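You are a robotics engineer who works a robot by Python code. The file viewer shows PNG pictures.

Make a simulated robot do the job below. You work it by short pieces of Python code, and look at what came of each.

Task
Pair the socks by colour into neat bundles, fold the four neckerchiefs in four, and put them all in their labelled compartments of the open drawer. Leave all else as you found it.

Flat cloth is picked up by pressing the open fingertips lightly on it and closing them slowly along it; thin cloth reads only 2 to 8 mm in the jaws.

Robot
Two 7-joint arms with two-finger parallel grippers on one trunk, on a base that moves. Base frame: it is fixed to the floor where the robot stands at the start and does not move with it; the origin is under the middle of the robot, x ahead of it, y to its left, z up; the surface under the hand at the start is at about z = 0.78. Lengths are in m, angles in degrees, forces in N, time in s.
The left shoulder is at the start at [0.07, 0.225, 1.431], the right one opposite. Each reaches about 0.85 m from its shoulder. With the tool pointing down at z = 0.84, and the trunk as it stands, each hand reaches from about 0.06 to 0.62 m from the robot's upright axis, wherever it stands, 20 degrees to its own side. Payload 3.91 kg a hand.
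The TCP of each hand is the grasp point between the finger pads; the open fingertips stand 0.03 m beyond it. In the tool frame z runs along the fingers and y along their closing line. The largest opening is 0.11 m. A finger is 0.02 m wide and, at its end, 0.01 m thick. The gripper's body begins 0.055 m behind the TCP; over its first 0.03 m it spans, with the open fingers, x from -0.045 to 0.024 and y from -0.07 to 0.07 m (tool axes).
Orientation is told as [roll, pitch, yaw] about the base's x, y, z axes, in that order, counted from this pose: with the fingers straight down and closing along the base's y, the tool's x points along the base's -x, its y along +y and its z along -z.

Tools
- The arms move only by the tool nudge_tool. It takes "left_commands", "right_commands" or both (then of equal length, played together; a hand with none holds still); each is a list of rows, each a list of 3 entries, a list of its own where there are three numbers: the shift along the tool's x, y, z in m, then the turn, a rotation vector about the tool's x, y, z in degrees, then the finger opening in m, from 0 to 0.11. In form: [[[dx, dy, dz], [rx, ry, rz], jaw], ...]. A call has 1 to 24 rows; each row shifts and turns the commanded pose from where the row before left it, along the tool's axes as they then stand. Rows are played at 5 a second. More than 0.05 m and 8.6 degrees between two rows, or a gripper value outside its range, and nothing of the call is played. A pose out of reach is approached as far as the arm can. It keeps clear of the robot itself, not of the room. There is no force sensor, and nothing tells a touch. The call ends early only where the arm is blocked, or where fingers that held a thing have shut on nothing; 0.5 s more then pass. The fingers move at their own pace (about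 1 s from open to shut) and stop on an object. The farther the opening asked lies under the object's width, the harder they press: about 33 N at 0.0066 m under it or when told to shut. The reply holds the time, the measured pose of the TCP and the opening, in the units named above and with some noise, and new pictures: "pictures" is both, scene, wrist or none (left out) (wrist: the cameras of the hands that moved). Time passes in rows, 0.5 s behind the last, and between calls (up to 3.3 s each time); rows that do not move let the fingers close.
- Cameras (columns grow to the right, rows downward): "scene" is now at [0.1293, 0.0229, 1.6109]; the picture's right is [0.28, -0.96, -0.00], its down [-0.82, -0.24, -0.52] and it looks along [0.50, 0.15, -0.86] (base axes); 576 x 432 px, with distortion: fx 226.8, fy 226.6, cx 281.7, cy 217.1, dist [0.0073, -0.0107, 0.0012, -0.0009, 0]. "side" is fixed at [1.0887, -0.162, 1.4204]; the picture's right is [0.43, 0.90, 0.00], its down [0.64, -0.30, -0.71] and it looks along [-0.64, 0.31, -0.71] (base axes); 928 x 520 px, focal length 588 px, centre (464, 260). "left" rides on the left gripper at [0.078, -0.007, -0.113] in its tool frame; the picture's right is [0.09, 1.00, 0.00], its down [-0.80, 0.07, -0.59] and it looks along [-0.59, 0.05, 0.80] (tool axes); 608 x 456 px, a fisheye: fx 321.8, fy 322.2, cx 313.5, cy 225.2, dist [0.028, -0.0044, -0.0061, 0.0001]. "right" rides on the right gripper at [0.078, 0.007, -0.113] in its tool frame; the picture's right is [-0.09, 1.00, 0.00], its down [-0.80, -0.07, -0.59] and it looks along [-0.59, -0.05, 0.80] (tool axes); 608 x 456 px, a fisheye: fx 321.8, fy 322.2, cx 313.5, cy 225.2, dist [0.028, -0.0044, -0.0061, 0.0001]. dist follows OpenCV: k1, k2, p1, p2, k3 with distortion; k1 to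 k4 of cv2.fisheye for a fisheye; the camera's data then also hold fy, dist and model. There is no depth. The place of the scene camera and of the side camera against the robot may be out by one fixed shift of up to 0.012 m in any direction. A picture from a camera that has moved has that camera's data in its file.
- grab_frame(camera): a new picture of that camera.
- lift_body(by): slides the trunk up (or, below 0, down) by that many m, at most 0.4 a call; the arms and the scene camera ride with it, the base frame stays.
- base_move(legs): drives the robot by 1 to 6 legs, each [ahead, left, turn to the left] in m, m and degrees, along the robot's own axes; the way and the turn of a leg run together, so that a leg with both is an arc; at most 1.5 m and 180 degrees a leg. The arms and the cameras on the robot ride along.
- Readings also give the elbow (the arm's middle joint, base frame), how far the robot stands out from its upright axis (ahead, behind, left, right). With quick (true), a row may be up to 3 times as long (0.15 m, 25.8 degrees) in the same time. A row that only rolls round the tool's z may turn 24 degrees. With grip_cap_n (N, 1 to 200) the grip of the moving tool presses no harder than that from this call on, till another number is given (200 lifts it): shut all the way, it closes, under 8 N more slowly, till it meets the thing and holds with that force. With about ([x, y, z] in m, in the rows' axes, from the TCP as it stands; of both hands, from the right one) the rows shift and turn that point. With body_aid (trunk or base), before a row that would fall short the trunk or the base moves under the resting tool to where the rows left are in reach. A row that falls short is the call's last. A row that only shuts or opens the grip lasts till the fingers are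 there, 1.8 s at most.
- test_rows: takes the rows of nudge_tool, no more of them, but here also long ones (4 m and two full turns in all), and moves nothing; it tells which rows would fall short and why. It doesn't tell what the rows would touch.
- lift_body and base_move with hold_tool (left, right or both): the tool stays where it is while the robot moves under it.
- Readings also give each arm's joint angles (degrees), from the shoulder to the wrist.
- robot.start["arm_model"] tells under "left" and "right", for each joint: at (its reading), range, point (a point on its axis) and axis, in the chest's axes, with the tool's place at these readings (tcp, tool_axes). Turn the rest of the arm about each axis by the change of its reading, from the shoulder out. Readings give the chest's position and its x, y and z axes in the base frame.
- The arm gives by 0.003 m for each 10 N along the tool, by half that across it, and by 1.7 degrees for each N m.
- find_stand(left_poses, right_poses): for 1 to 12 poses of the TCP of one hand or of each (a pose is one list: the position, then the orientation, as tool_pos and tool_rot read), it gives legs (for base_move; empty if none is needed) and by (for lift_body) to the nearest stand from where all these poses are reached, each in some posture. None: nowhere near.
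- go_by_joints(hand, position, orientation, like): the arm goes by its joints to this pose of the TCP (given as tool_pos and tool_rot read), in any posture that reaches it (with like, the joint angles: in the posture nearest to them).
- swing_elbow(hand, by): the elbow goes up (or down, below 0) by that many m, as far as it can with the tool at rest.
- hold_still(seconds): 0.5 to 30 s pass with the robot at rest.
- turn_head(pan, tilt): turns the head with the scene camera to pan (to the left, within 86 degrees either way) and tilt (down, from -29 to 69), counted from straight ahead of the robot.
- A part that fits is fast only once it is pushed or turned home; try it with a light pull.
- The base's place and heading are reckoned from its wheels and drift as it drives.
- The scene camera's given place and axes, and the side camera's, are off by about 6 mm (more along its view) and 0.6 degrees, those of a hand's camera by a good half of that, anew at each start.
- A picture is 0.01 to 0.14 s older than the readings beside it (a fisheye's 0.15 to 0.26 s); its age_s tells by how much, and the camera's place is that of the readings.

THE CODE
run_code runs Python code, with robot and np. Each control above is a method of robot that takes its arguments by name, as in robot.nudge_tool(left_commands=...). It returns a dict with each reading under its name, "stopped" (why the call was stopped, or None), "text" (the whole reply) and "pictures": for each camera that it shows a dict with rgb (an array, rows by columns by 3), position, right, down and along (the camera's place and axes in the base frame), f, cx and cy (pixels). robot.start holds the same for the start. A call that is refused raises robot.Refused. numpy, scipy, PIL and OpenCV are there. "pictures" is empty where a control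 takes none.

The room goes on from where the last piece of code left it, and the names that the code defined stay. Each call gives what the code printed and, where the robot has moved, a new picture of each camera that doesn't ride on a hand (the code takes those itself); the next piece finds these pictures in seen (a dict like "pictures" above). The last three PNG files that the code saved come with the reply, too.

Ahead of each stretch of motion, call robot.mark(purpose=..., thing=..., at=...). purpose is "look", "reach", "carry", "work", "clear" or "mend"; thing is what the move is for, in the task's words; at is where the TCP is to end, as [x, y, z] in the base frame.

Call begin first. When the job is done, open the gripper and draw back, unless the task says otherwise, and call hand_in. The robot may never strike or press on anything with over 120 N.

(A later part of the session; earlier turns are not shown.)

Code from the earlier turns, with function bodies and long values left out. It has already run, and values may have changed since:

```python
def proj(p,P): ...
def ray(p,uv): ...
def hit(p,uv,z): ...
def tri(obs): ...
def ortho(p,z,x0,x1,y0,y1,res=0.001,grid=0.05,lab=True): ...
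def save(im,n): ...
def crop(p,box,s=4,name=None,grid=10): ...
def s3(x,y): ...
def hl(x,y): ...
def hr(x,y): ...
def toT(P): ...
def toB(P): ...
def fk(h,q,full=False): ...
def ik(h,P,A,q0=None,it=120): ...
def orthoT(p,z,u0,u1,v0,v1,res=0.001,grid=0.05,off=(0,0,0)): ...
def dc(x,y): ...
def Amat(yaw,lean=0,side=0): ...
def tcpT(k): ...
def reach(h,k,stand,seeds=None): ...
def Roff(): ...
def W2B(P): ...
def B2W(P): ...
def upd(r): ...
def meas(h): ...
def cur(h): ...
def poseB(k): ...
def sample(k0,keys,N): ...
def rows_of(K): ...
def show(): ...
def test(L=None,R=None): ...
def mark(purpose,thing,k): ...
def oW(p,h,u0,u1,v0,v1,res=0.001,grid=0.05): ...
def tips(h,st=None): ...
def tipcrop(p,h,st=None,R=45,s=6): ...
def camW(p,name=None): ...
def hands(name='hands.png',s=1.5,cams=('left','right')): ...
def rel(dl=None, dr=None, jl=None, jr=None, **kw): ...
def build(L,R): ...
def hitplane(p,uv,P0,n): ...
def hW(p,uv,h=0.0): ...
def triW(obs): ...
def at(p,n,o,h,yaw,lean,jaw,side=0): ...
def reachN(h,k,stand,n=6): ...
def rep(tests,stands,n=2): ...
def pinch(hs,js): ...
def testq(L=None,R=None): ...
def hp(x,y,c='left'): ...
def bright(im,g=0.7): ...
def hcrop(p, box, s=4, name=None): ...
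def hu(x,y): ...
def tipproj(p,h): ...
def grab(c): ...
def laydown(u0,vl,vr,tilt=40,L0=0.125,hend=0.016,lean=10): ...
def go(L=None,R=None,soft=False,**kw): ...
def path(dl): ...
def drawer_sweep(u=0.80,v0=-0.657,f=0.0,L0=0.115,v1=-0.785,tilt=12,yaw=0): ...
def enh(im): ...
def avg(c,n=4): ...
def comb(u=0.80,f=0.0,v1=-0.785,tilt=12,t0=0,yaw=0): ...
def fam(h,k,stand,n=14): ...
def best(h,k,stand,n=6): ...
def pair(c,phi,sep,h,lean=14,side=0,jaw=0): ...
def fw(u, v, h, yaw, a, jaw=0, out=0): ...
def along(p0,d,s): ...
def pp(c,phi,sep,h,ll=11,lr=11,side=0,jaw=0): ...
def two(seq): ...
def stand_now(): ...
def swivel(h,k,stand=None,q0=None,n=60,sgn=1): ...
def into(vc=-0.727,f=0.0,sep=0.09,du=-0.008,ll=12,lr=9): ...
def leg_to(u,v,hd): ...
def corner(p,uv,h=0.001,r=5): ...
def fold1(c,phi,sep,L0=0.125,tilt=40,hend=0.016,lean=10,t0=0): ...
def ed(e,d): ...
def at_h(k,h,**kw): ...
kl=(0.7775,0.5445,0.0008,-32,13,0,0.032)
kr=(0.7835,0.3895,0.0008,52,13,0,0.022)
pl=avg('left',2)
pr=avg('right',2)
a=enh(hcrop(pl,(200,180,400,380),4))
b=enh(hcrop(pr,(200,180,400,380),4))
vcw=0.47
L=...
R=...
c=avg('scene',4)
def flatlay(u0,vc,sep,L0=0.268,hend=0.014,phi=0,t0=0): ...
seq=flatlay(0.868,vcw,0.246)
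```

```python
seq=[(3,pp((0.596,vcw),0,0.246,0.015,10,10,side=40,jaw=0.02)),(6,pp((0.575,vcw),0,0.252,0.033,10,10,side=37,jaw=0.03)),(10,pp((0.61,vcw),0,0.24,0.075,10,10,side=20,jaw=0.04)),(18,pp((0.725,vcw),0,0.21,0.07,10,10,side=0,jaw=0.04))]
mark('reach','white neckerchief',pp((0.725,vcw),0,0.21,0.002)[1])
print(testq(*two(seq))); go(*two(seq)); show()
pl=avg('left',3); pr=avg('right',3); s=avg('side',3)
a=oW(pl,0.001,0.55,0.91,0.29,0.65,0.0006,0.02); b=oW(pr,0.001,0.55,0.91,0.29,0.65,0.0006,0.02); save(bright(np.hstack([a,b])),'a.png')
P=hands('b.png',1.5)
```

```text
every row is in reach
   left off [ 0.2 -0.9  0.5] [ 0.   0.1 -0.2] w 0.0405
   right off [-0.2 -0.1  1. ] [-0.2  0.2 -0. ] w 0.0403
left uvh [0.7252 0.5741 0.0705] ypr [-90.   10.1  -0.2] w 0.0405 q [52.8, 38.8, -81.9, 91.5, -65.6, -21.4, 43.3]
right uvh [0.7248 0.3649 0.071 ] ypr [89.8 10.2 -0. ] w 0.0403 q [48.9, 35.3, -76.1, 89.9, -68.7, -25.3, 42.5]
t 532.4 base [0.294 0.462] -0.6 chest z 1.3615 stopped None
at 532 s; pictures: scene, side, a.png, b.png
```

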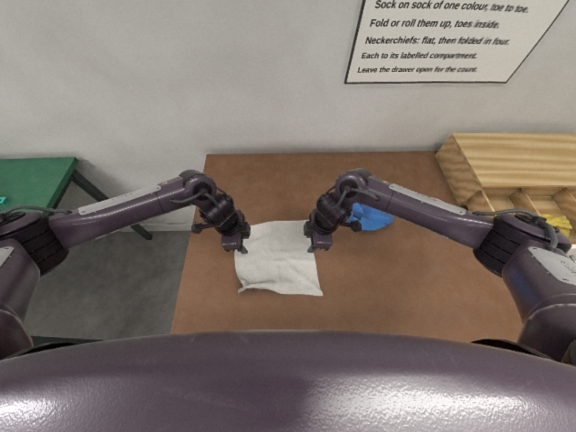

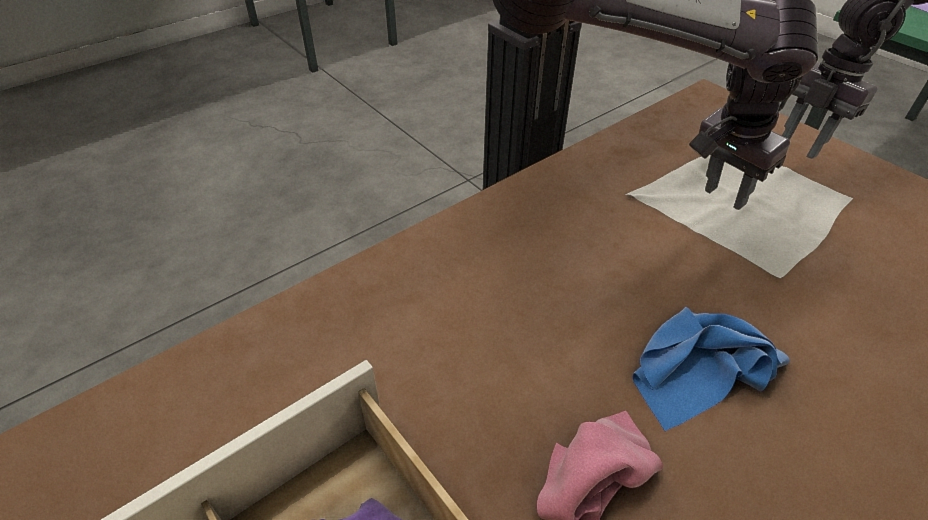

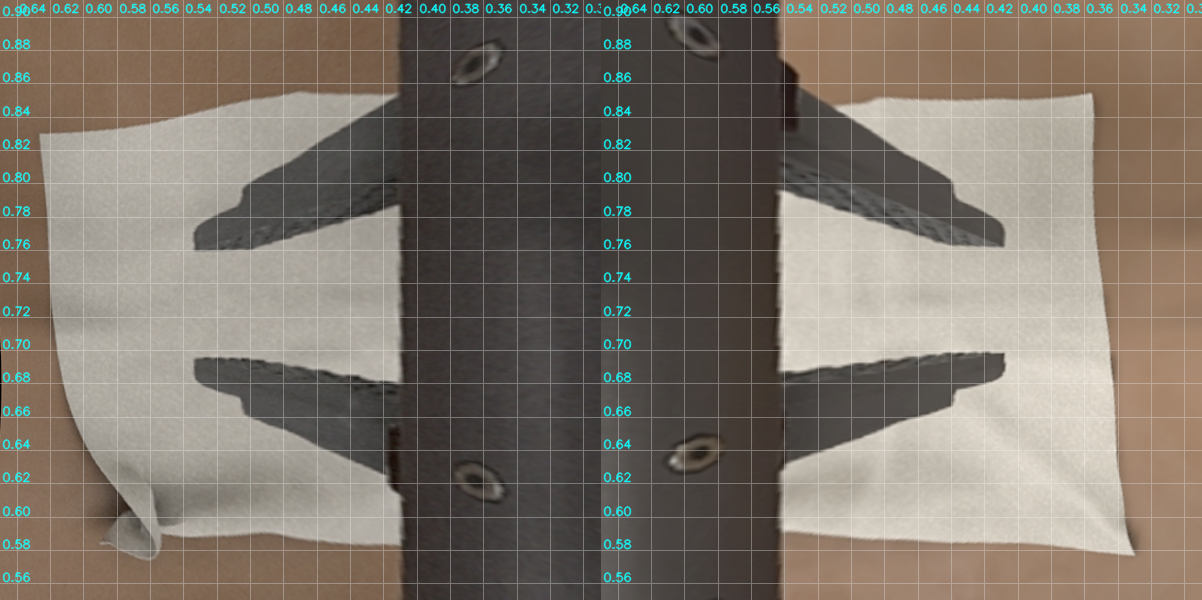

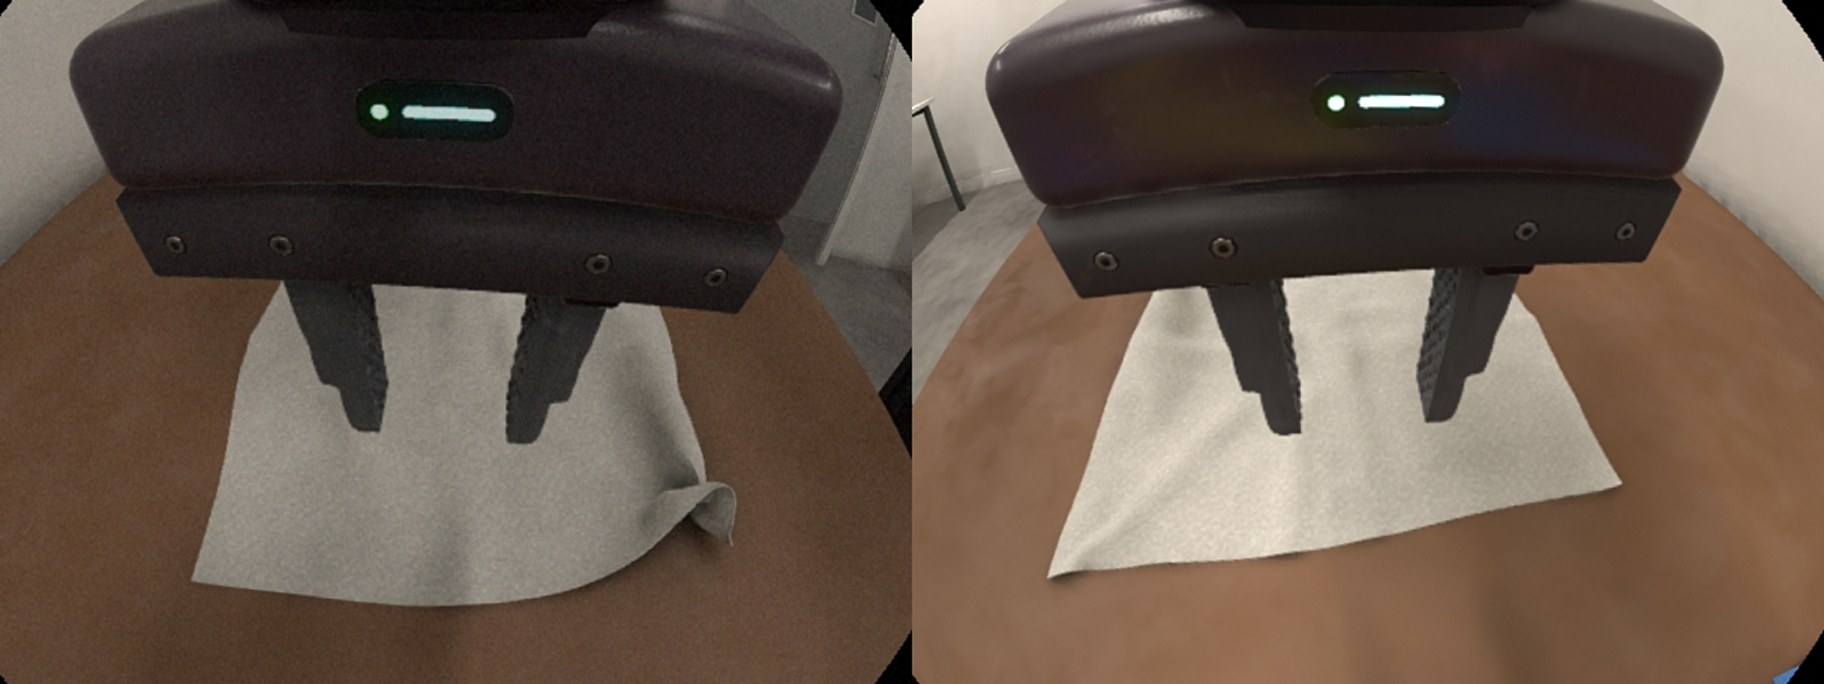

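```python
mark('mend','white neckerchief',(0.555,0.618,0.0025,-48,2,0,0.006))
L=[(6,(0.685,0.545,0.035,-62,6,0,0.012)),(10,(0.66,0.54,0.008,-50,3,0,0.006)),(13,(0.642,0.549,0.003,-48,2,0,0.006)),(24,(0.555,0.618,0.0027,-48,2,0,0.006))]
R=[(5,(0.755,0.42,0.025,90,12,0,0.04)),(10,(0.765,0.435,0.002,90,12,0,0.04)),(24,(0.765,0.435,0.002,90,12,0,0.04))]
print(testq(L,R)); go(L,R)
L=[(3,(0.553,0.621,0.025,-50,4,0,0.01)),(9,(0.63,0.605,0.065,-72,8,0,0.035)),(14,(0.70,0.585,0.06,-85,10,0,0.04))]
R=[(3,(0.765,0.435,0.002,90,12,0,0.04)),(6,(0.763,0.43,0.025,90,12,0,0.04)),(14,(0.72,0.38,0.06,95,10,0,0.04))]
print(testq(L,R)); go(L,R); show()
pl=avg('left',3); pr=avg('right',3); s=avg('side',3)
a=oW(pl,0.001,0.53,0.89,0.29,0.65,0.0006,0.02); b=oW(pr,0.001,0.53,0.89,0.29,0.65,0.0006,0.02); save(bright(np.hstack([a,b])),'a.png')
P=hands('b.png',1.5)
```

```text
every row is in reach
   left off [-0.8  0.8 -1.1] [-0. -0.  0.] w 0.006
   right off [-0.7  1.4  1. ] [ 0.3 -0.3  0. ] w 0.0403
every row is in reach
   left off [ 0.5 -0.2  0.2] [ 0.   0.  -0.1] w 0.04
   right off [-0.2 -1.1 -1.1] [-0.4  0.3 -0.1] w 0.0403
left uvh [0.7005 0.5848 0.0602] ypr [-85.   10.   -0.1] w 0.04 q [49.1, 42.6, -81.9, 96.3, -62.4, -24.5, 47.4]
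right uvh [0.7198 0.3789 0.0589] ypr [94.6 10.3 -0.1] w 0.0403 q [48.1, 32.6, -77.0, 87.3, -67.6, -25.7, 37.3]
t 540.9 base [0.294 0.462] -0.6 chest z 1.3624 stopped None
at 541 s; pictures: scene, side, a.png, b.png
```

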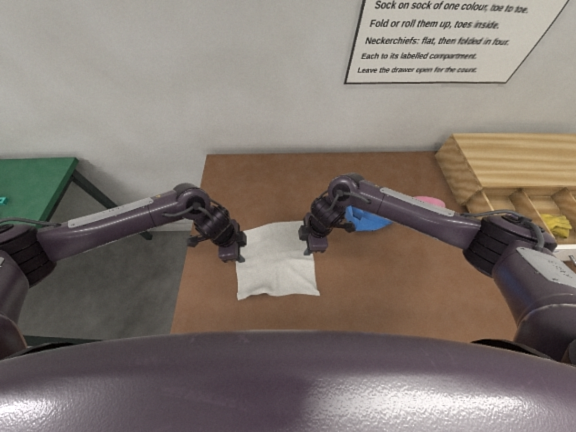

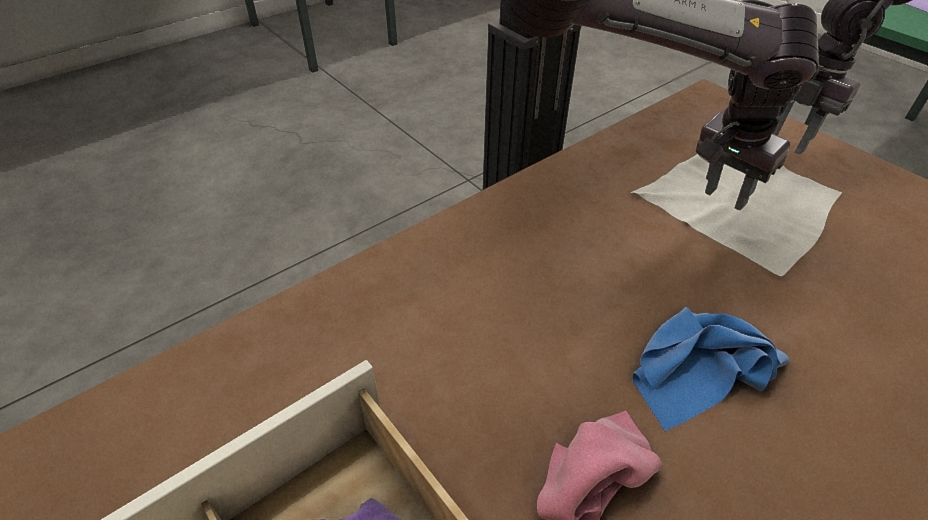

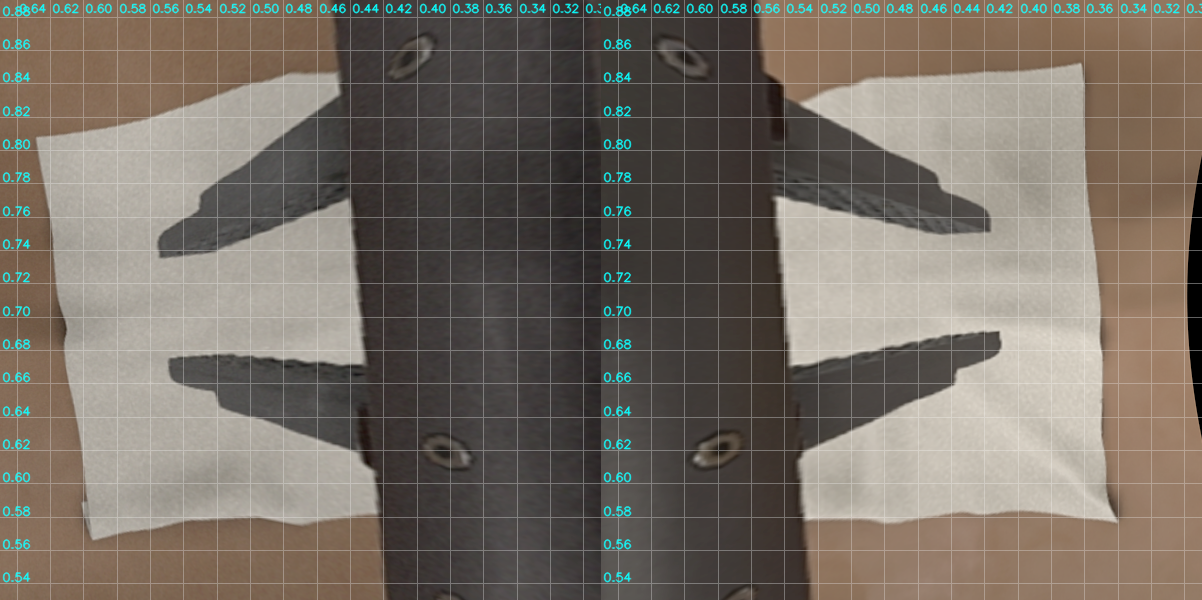

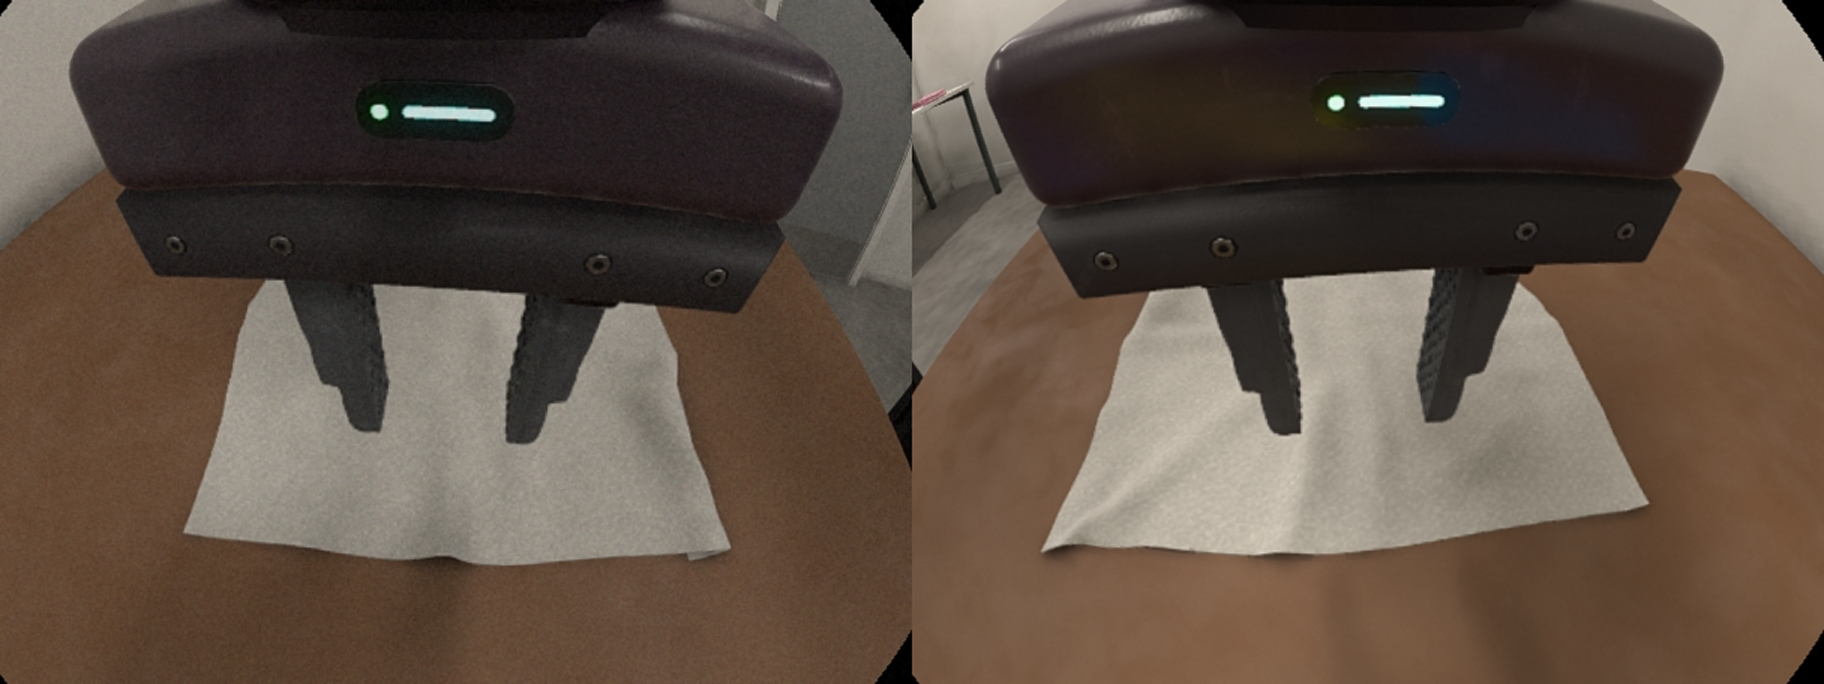

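```python
cw=(0.695,0.4805); phw=7.8; sw=0.20
mark('reach','white neckerchief',pp(cw,phw,sw,0.002)[1])
seq=[(6,pp(cw,phw,sw,0.016,10,10,jaw=0.04)),(10,pp(cw,phw,sw,0.0002,10,10,jaw=0.04))]
print(testq(*two(seq))); go(*two(seq))
pinch('lr',[0.03,0.02,0.012,0]); show()
P=hands('b.png',1.2)
```

```text
every row is in reach
   left off [-0.1  0.2  2.6] [-0.1  0.   0.1] w 0.04
   right off [ 0.4 -0.2  2.4] [ 0.1 -0.1 -0.1] w 0.0403
pinch 0.0027 0.0021 15.8
left uvh [0.682  0.5792 0.0028] ypr [-82.3  10.    0.5] w 0.0027 q [44.2, 40.0, -86.1, 90.5, -51.8, -27.1, 43.8]
right uvh [0.7094 0.3815 0.0026] ypr [98.   9.9  0. ] w 0.0021 q [44.8, 29.1, -80.8, 78.7, -59.5, -25.7, 27.3]
t 558.8 base [0.294 0.462] -0.6 chest z 1.3628 stopped None
at 559 s; pictures: scene, side, b.png
```

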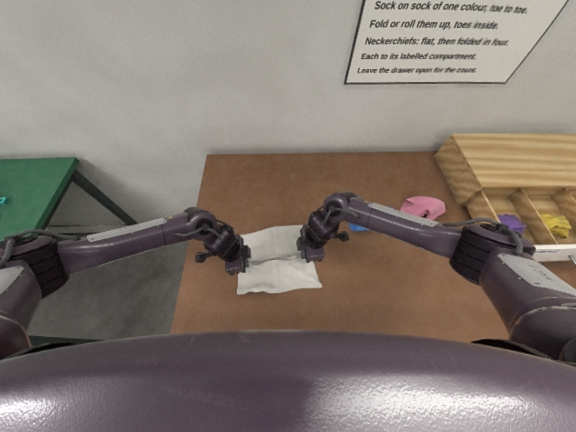

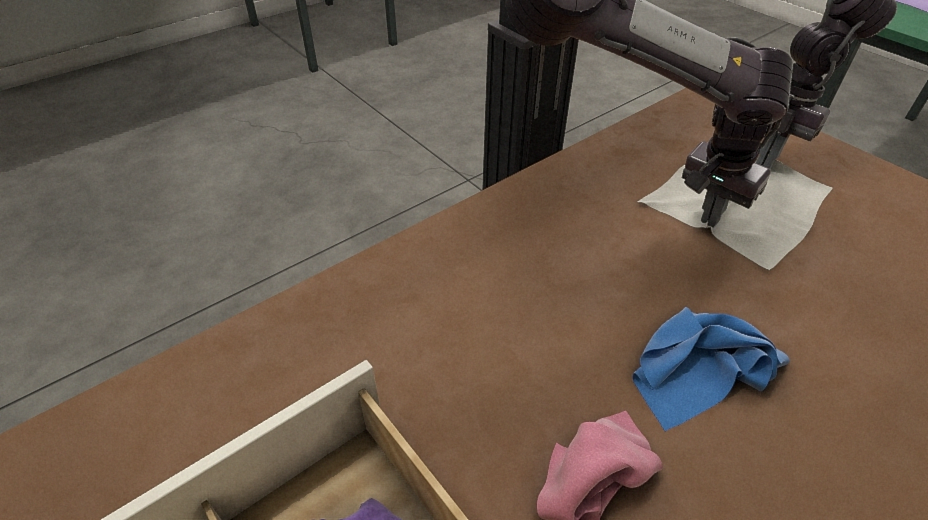

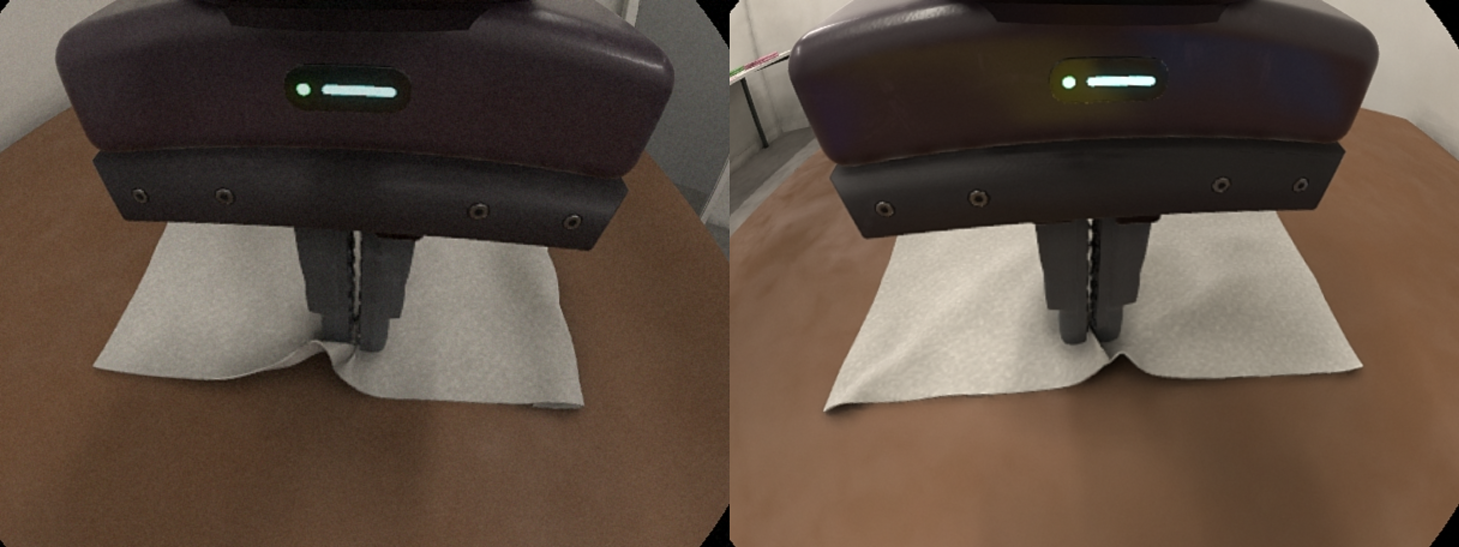

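```python
c1=(0.805,0.535); ph1=22; sw=0.20
def fold1b(c,phi,sep,L0=0.125,t0=0,lean=10):
    e=np.array([np.cos(np.radians(phi)),np.sin(np.radians(phi))])
    prof=[(3,0.012,L0-0.002,5),(7,0.048,L0-0.026,14),(11,0.088,L0-0.058,24),(15,0.128,0.036,34),(19,0.16,0.018,42),(22,0.176,0.015,45)]
    return [(t0+t,pp(np.array(c)-e*d,phi,sep,h,lean,lean,side=sd)) for t,d,h,sd in prof]
lift=[(3,pp((0.6957,0.4805),7.8,0.1995,0.018,10,10)),(10,pp((0.702,0.483),9,sw,0.105,10,10)),(15,pp((0.74,0.502),14,sw,0.15,10,10,side=2)),(21,pp(c1,ph1,sw,0.152,10,10,side=3))]
print(testq(*two(lift+fold1b(c1,ph1,sw,t0=22)))); print(testq(*two(lift)))
mark('work','white neckerchief',fold1b(c1,ph1,sw)[-1][1][1])
go(*two(lift)); show()
pl=avg('left',3); pr=avg('right',3)
a=enh(hcrop(pl,(220,250,380,450),4.5)); b=enh(hcrop(pr,(220,250,380,450),4.5)); save(np.hstack([a,b]),'a.png')
c=avg('scene',4); save(crop(c,(200,180,330,260),8),'b.png')
```

```text
every row is in reach
every row is in reach
   left off [ 0.1  1.5 -0.3] [-0.1 -0.  -0.4] w 0.0025
   right off [-0.8 -0.6 -0.2] [ 0.  -0.1  0.1] w 0.0021
left uvh [0.7676 0.6292 0.1517] ypr [-68.1  10.    2.6] w 0.0025 q [57.9, 48.2, -74.6, 100.2, -73.2, -21.1, 66.4]
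right uvh [0.8416 0.4417 0.1518] ypr [112.    9.9  -2.9] w 0.0021 q [74.7, 13.9, -91.6, 63.6, -71.3, -3.5, 25.8]
t 564.2 base [0.294 0.462] -0.6 chest z 1.3612 stopped None
at 565 s; pictures: scene, side, a.png, b.png
```

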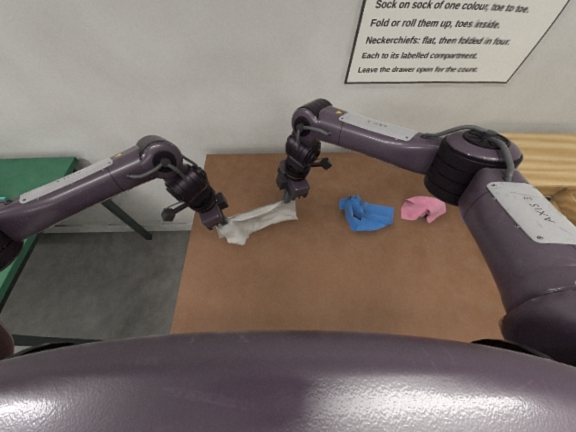

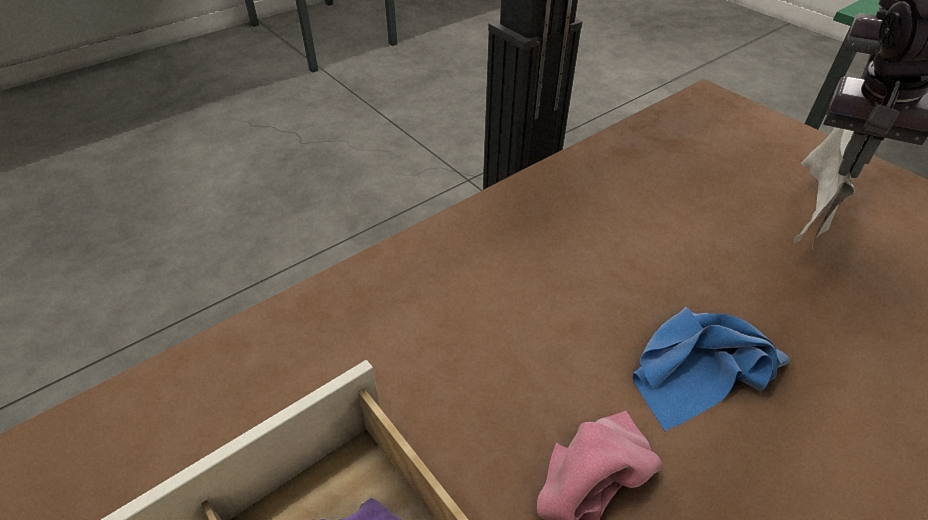

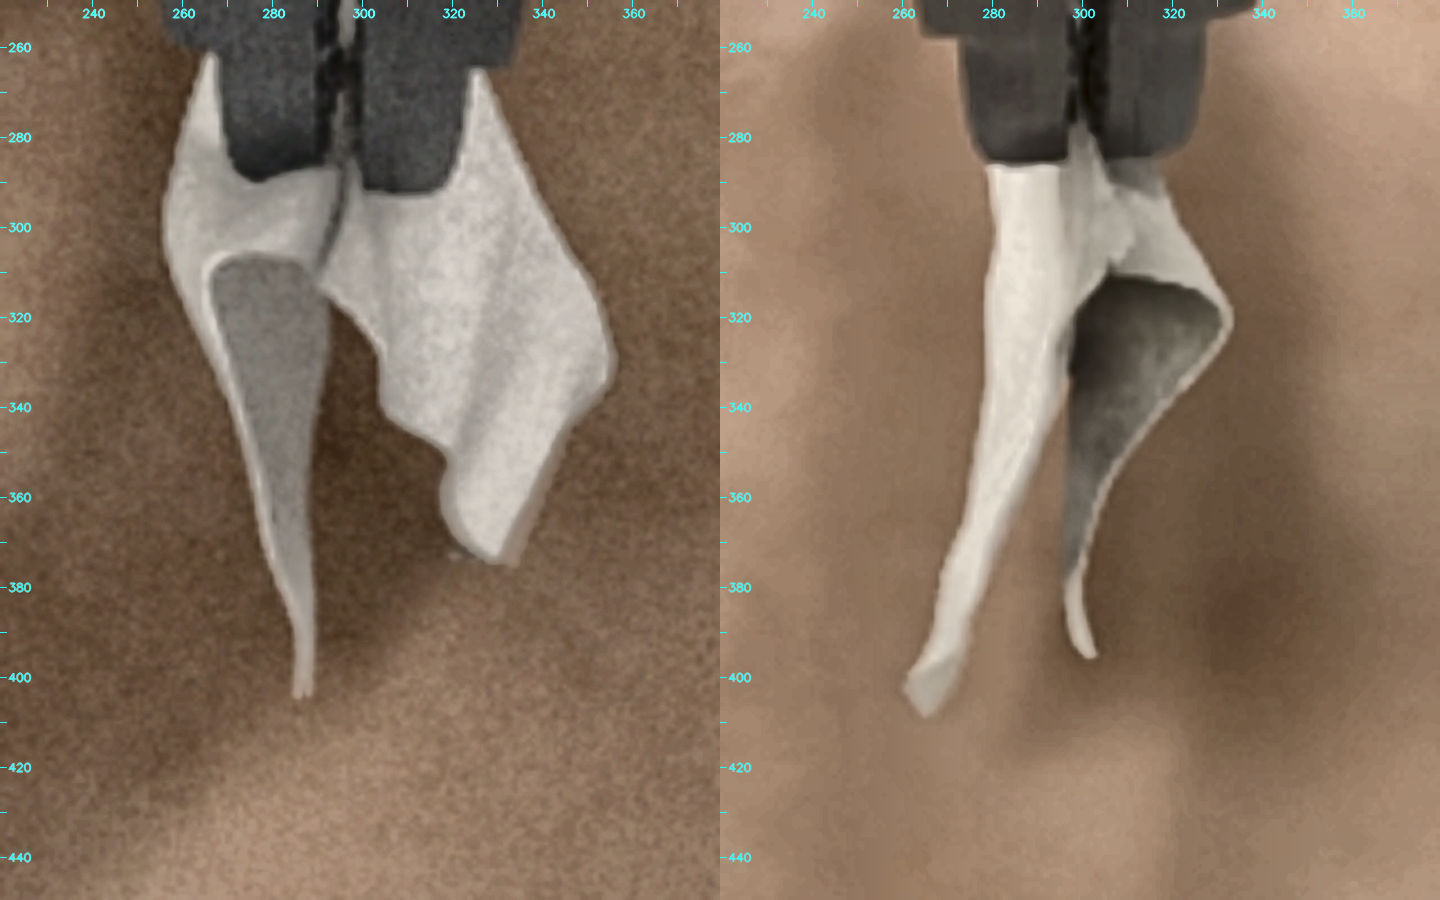

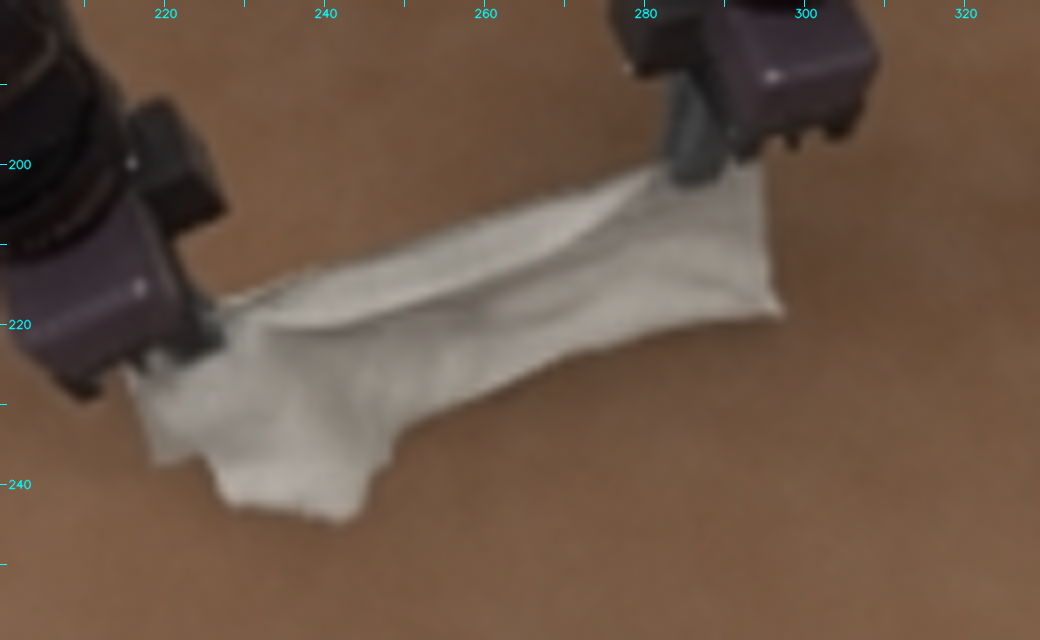

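```python
s=avg('side',5); c=avg('scene',8)
print('A',triW([(pl,hu(332,374)),(c,(228,242.5))]),'B',triW([(pl,hu(355,333)),(c,(242,244.5))]),'farL',triW([(pl,hu(287,404)),(c,(218.5,237))]))
print('nearR',triW([(pr,hu(265,408)),(c,(297,219))]))
save(enh(crop(s,(780,110,880,260),6.5)),'a.png')
st=stand_now()
for cc,hh,sd in (((0.60,0.47),0.15,5),((0.61,0.47),0.12,0),((0.69,0.49),0.06,-15),((0.755,0.52),0.018,-30)):
    l,r_=pp(cc,15,0.2,hh,10,10,side=sd); print(cc,'L',best('left',l,st,2),'| R',best('right',r_,st,2))
```

```text
A (array([0.7361, 0.6367, 0.0648]), [0.0029, 0.0029]) B (array([0.7344, 0.5923, 0.0518]), [0.003, 0.003]) farL (array([0.7538, 0.67  , 0.0686]), [0.0021, 0.0021])
nearR (array([0.8349, 0.4013, 0.0386]), [0.0025, 0.0025])
(0.6, 0.47) L n7 margin 12 el [0.55, 0.9, 0.47] q [59, 50, -95, 132, -69, -40, 90] | R n6 margin 22 el [0.6, 0.05, 0.55] q [83, 41, -115, 122, -55, -19, 59]
(0.61, 0.47) L n6 margin 19 el [0.55, 0.9, 0.47] q [57, 50, -96, 125, -63, -33, 80] | R n7 margin 29 el [0.61, 0.07, 0.53] q [81, 37, -116, 113, -55, -13, 56]
(0.69, 0.49) L n7 margin 31 el [0.6, 0.86, 0.5] q [71, 39, -112, 94, -53, 1, 66] | R n6 margin 23 el [0.65, 0.18, 0.5] q [76, 13, -118, 69, -61, 15, 42]
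(0.755, 0.52) L n7 margin 22 el [0.64, 0.75, 0.46] q [68, 17, -120, 45, -62, 37, 45] | R NONE
at 565 s; pictures: a.png
```

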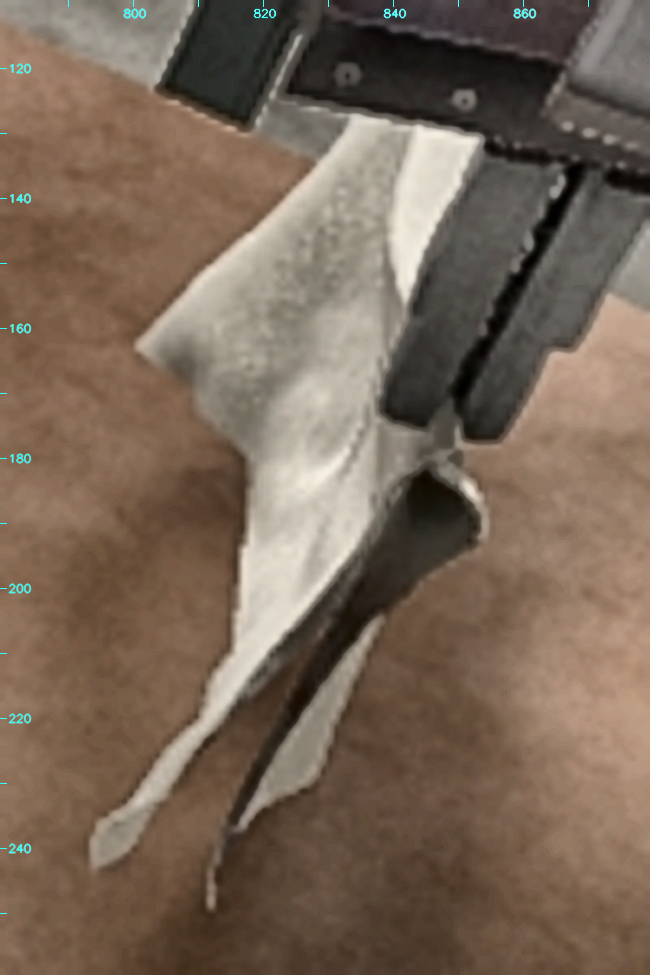

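```python
def fold1away(c,phi,sep,L0=0.127,t0=0,lean=10,tilt=28,D=0.162):
    e=np.array([np.cos(np.radians(phi)),np.sin(np.radians(phi))])
    prof=[(3,0.011,L0-0.002,4),(7,0.044,L0-0.026,-3),(11,0.082,L0-0.058,-11),(15,0.118,0.036,-19),(19,D-0.016,0.017,-tilt+2),(22,D,0.012,-tilt)]
    return [(t0+t,pp(np.array(c)+e*d,phi,sep,h,lean,lean,side=sd)) for t,d,h,sd in prof]
for c2,ph2 in (((0.585,0.475),4),((0.58,0.47),0)):
    back=[(7,pp((0.70,0.505),13,sw,0.156,10,10,side=6)),(15,pp(c2,ph2,sw,0.152,10,10,side=9))]
    print(testq(*two(back))); print(testq(*two(back+fold1away(c2,ph2,sw,t0=16))))
```

```text
every row is in reach
right hand would fall short: row 24 (row 24: joint 3 at its end (1 is at the shoulder); short by 0.004 m and 0.0 degrees; another posture of the arm reaches the last pose; with body_aid the robot looks for a place from which the r
every row is in reach
every row is in reach
at 565 s; pictures: scene, side
```

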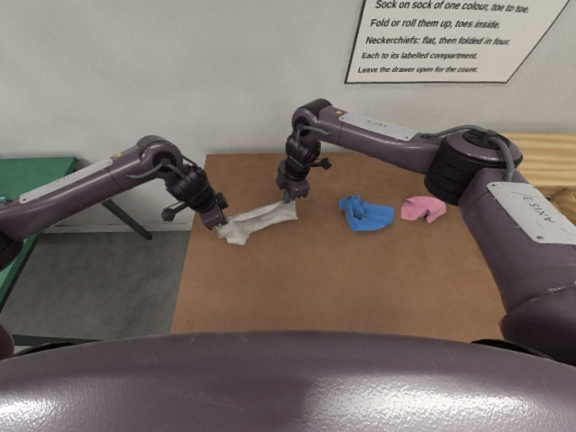

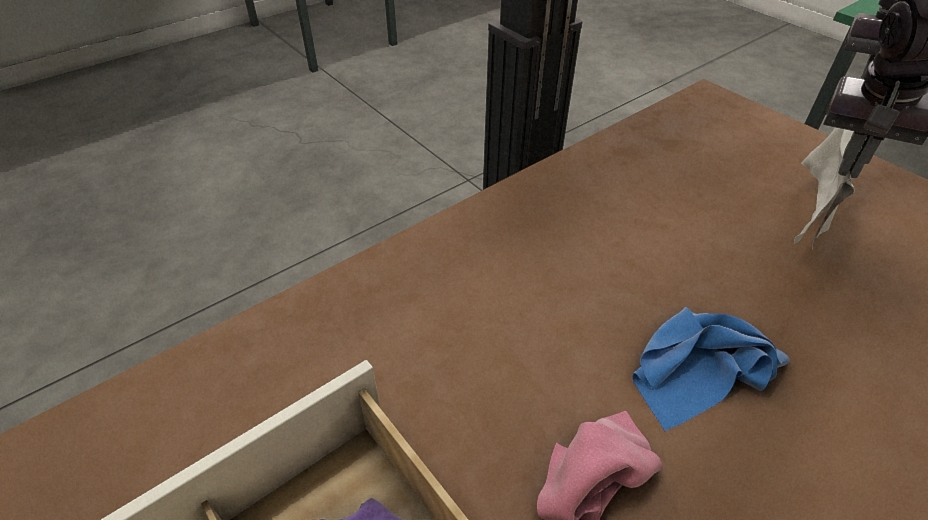

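```python
c2,ph2=(0.578,0.47),0
back=[(7,pp((0.70,0.505),12,sw,0.156,10,10,side=6)),(15,pp(c2,ph2,sw,0.152,10,10,side=9))]
seq=fold1away(c2,ph2,sw,t0=1)
mark('work','white neckerchief',seq[-1][1][1])
go(*two(back))
s=avg('side',2); save(enh(crop(s,(600,40,780,220),5)),'a.png')
t_=testq(*two(seq)); print(t_); assert t_.startswith('every')
go(*two(seq)); show()
P=hands('b.png',1.5)
```

```text
left off [-0.  -1.4 -0.4] [ 0.2 -0.2 -0. ] w 0.0025
   right off [ 0.5 -0.7 -0.9] [ 0. -0.  0.] w 0.0021
every row is in reach
   left off [ 3.3 -1.1 -1.3] [-0.2 -0.   0.4] w 0.0025
   right off [ 2.3  1.1 -0.6] [ 0.2 -0.  -0.2] w 0.0021
left uvh [0.7433 0.5689 0.0107] ypr [-90.2  10.  -27.6] w 0.0025 q [61.5, -4.6, -121.9, 15.9, -74.9, 38.2, 21.7]
right uvh [0.7423 0.3711 0.0114] ypr [90.2 10.  27.8] w 0.0021 q [62.6, -6.9, -129.2, 18.4, -70.2, 44.5, 28.5]
t 574.6 base [0.294 0.462] -0.6 chest z 1.3621 stopped None
at 575 s; pictures: scene, side, a.png, b.png
```

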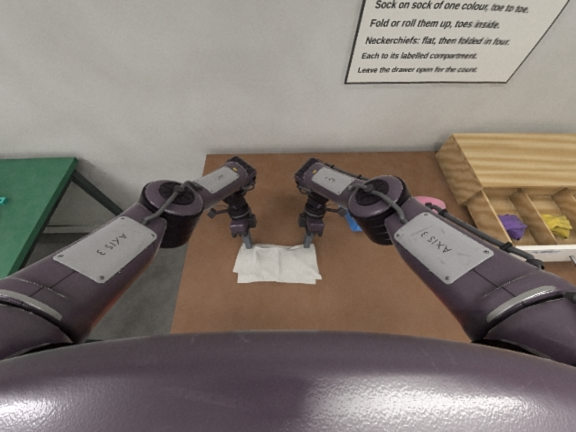

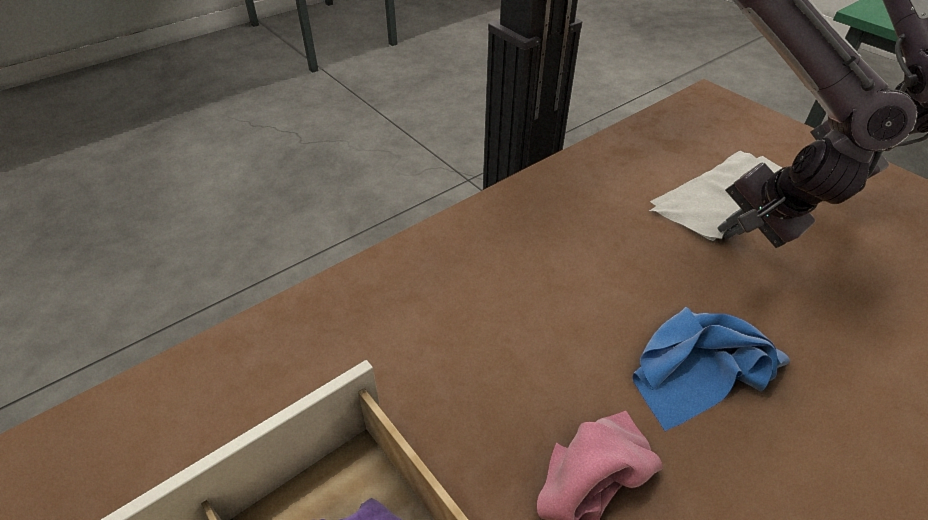

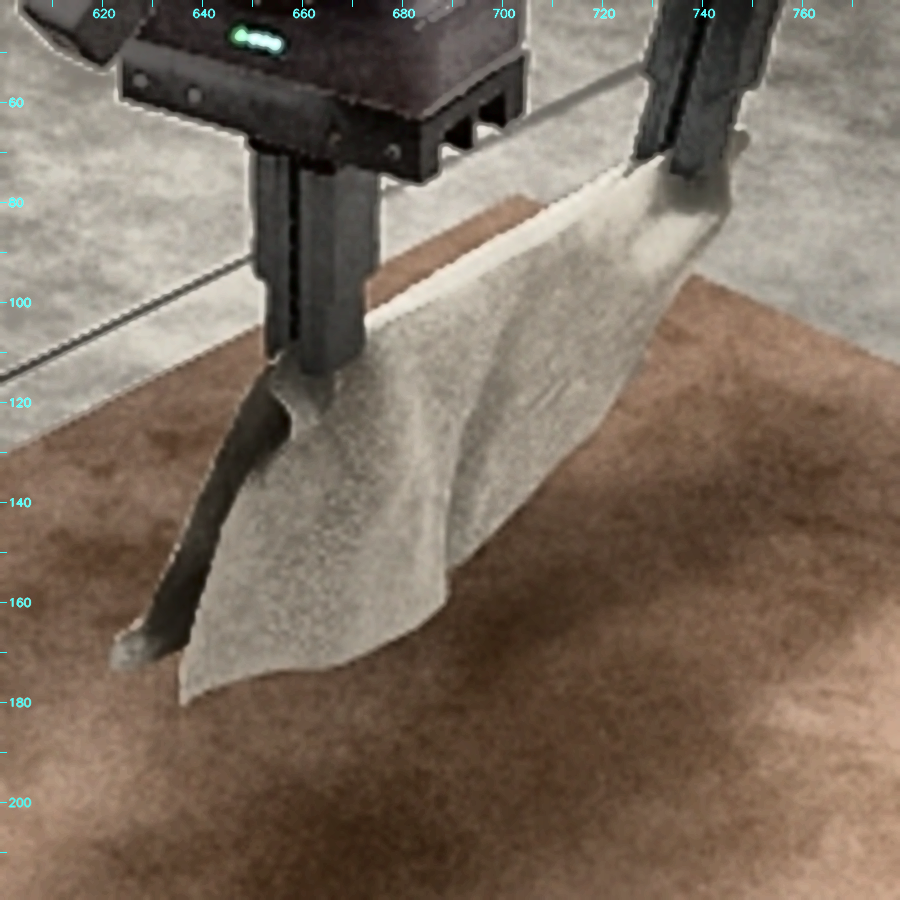

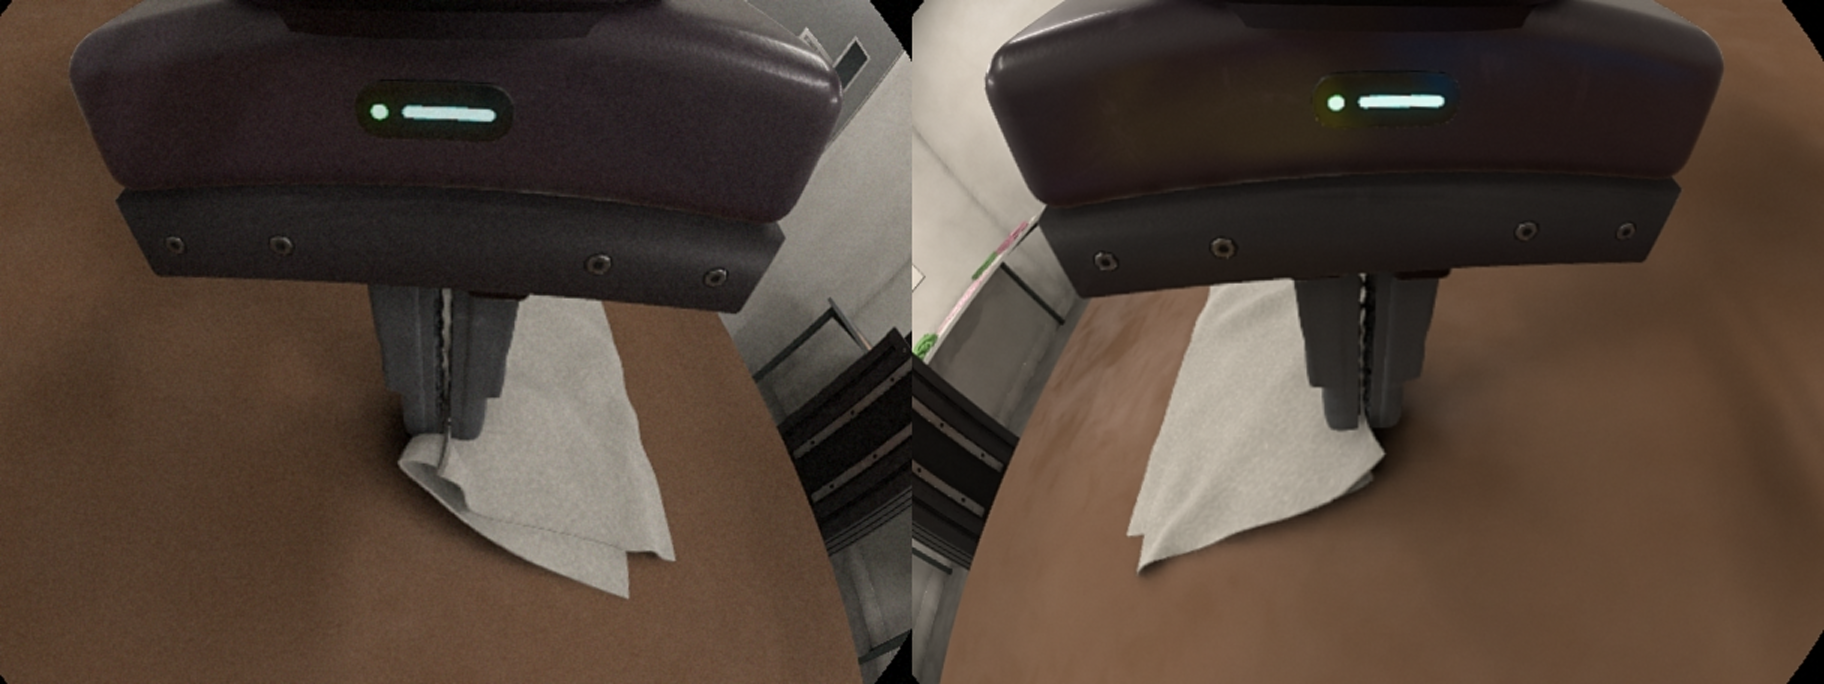

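```python
pl=avg('left',4); pr=avg('right',4)
for nm,p_,uv in (('topL',pl,hp(674,560,'left')),('lowL',pl,hp(628,597,'left')),('topR',pr,hp(1139,573,'right')),('lowR',pr,hp(1128,535,'right'))): print(nm,hW(p_,uv,0.0015))
a=oW(pl,0.001,0.56,0.80,0.31,0.65,0.0005,0.02); b=oW(pr,0.001,0.56,0.80,0.31,0.65,0.0005,0.02); save(bright(np.hstack([a,b])),'a.png')
a=enh(hcrop(pl,(250,260,460,410),4.2)); b=enh(hcrop(pr,(130,250,340,400),4.2)); save(np.hstack([a,b]),'b.png')
```

```text
topL [0.6234 0.6031]
lowL [0.659  0.6214]
topR [0.6329 0.3282]
lowR [0.6185 0.3476]
at 575 s; pictures: a.png, b.png
```

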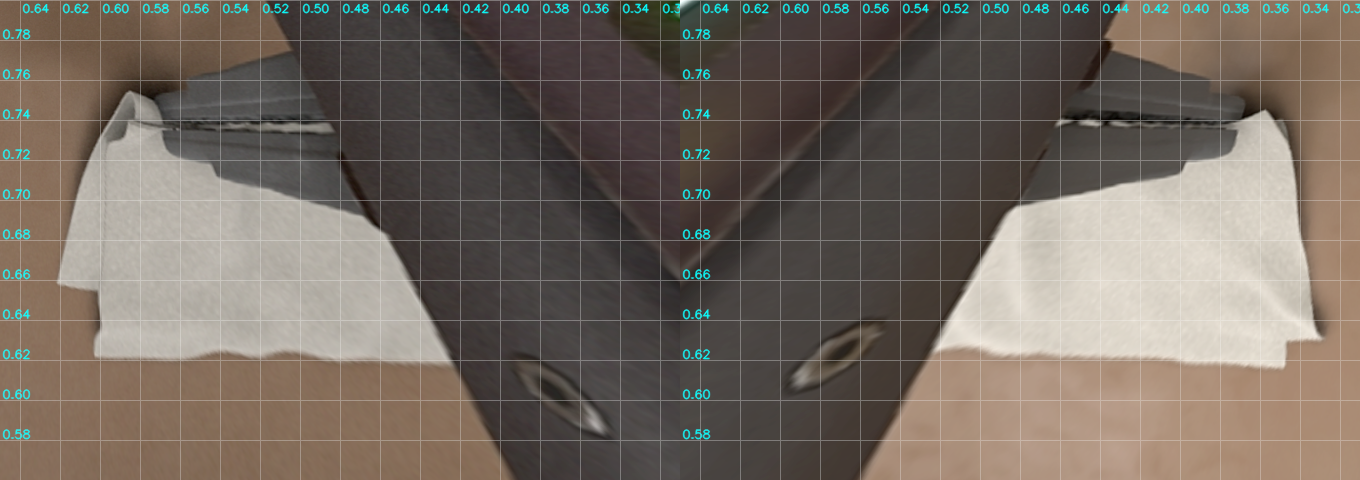

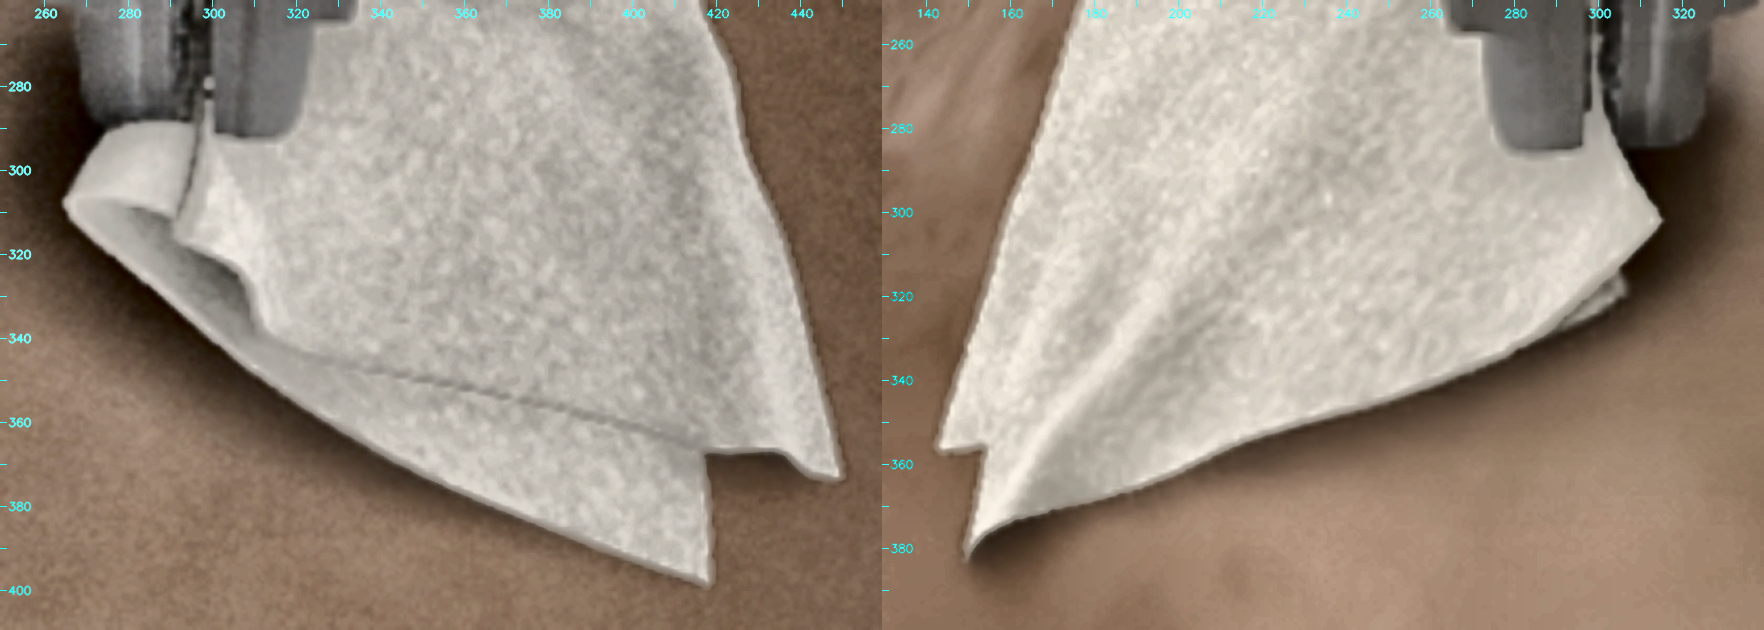

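```python
ce=(0.742,0.47)
seq=[(3,pp(ce,0,sw,0.016,10,10,side=-28,jaw=0.02)),(6,pp((0.752,0.47),0,sw,0.042,10,10,side=-22,jaw=0.03)),(10,pp((0.735,0.485),-12,0.19,0.07,10,10,side=-10,jaw=0.03)),(17,pp((0.71,0.53),-55,0.14,0.07,13,13,side=0,jaw=0.03))]
L,R=two(seq); L+=[(24,(0.745,0.55,0.055,-178,17,0,0.05))]; R+=[(24,(0.665,0.60,0.045,0,18,0,0.012))]
mark('mend','white neckerchief',(0.676,0.613,0.003,0,20,0,0))
print(testq(L,R))
print(testq(L+[(28,(0.727,0.545,0.008,-178,21,0,0.05)),(36,(0.79,0.545,0.007,-178,21,0,0.05))],R+[(28,(0.676,0.613,0.003,0,20,0,0)),(36,(0.676,0.613,0.003,0,20,0,0))]))
```

```text
every row is in reach
every row is in reach
at 575 s; pictures: scene, side
```

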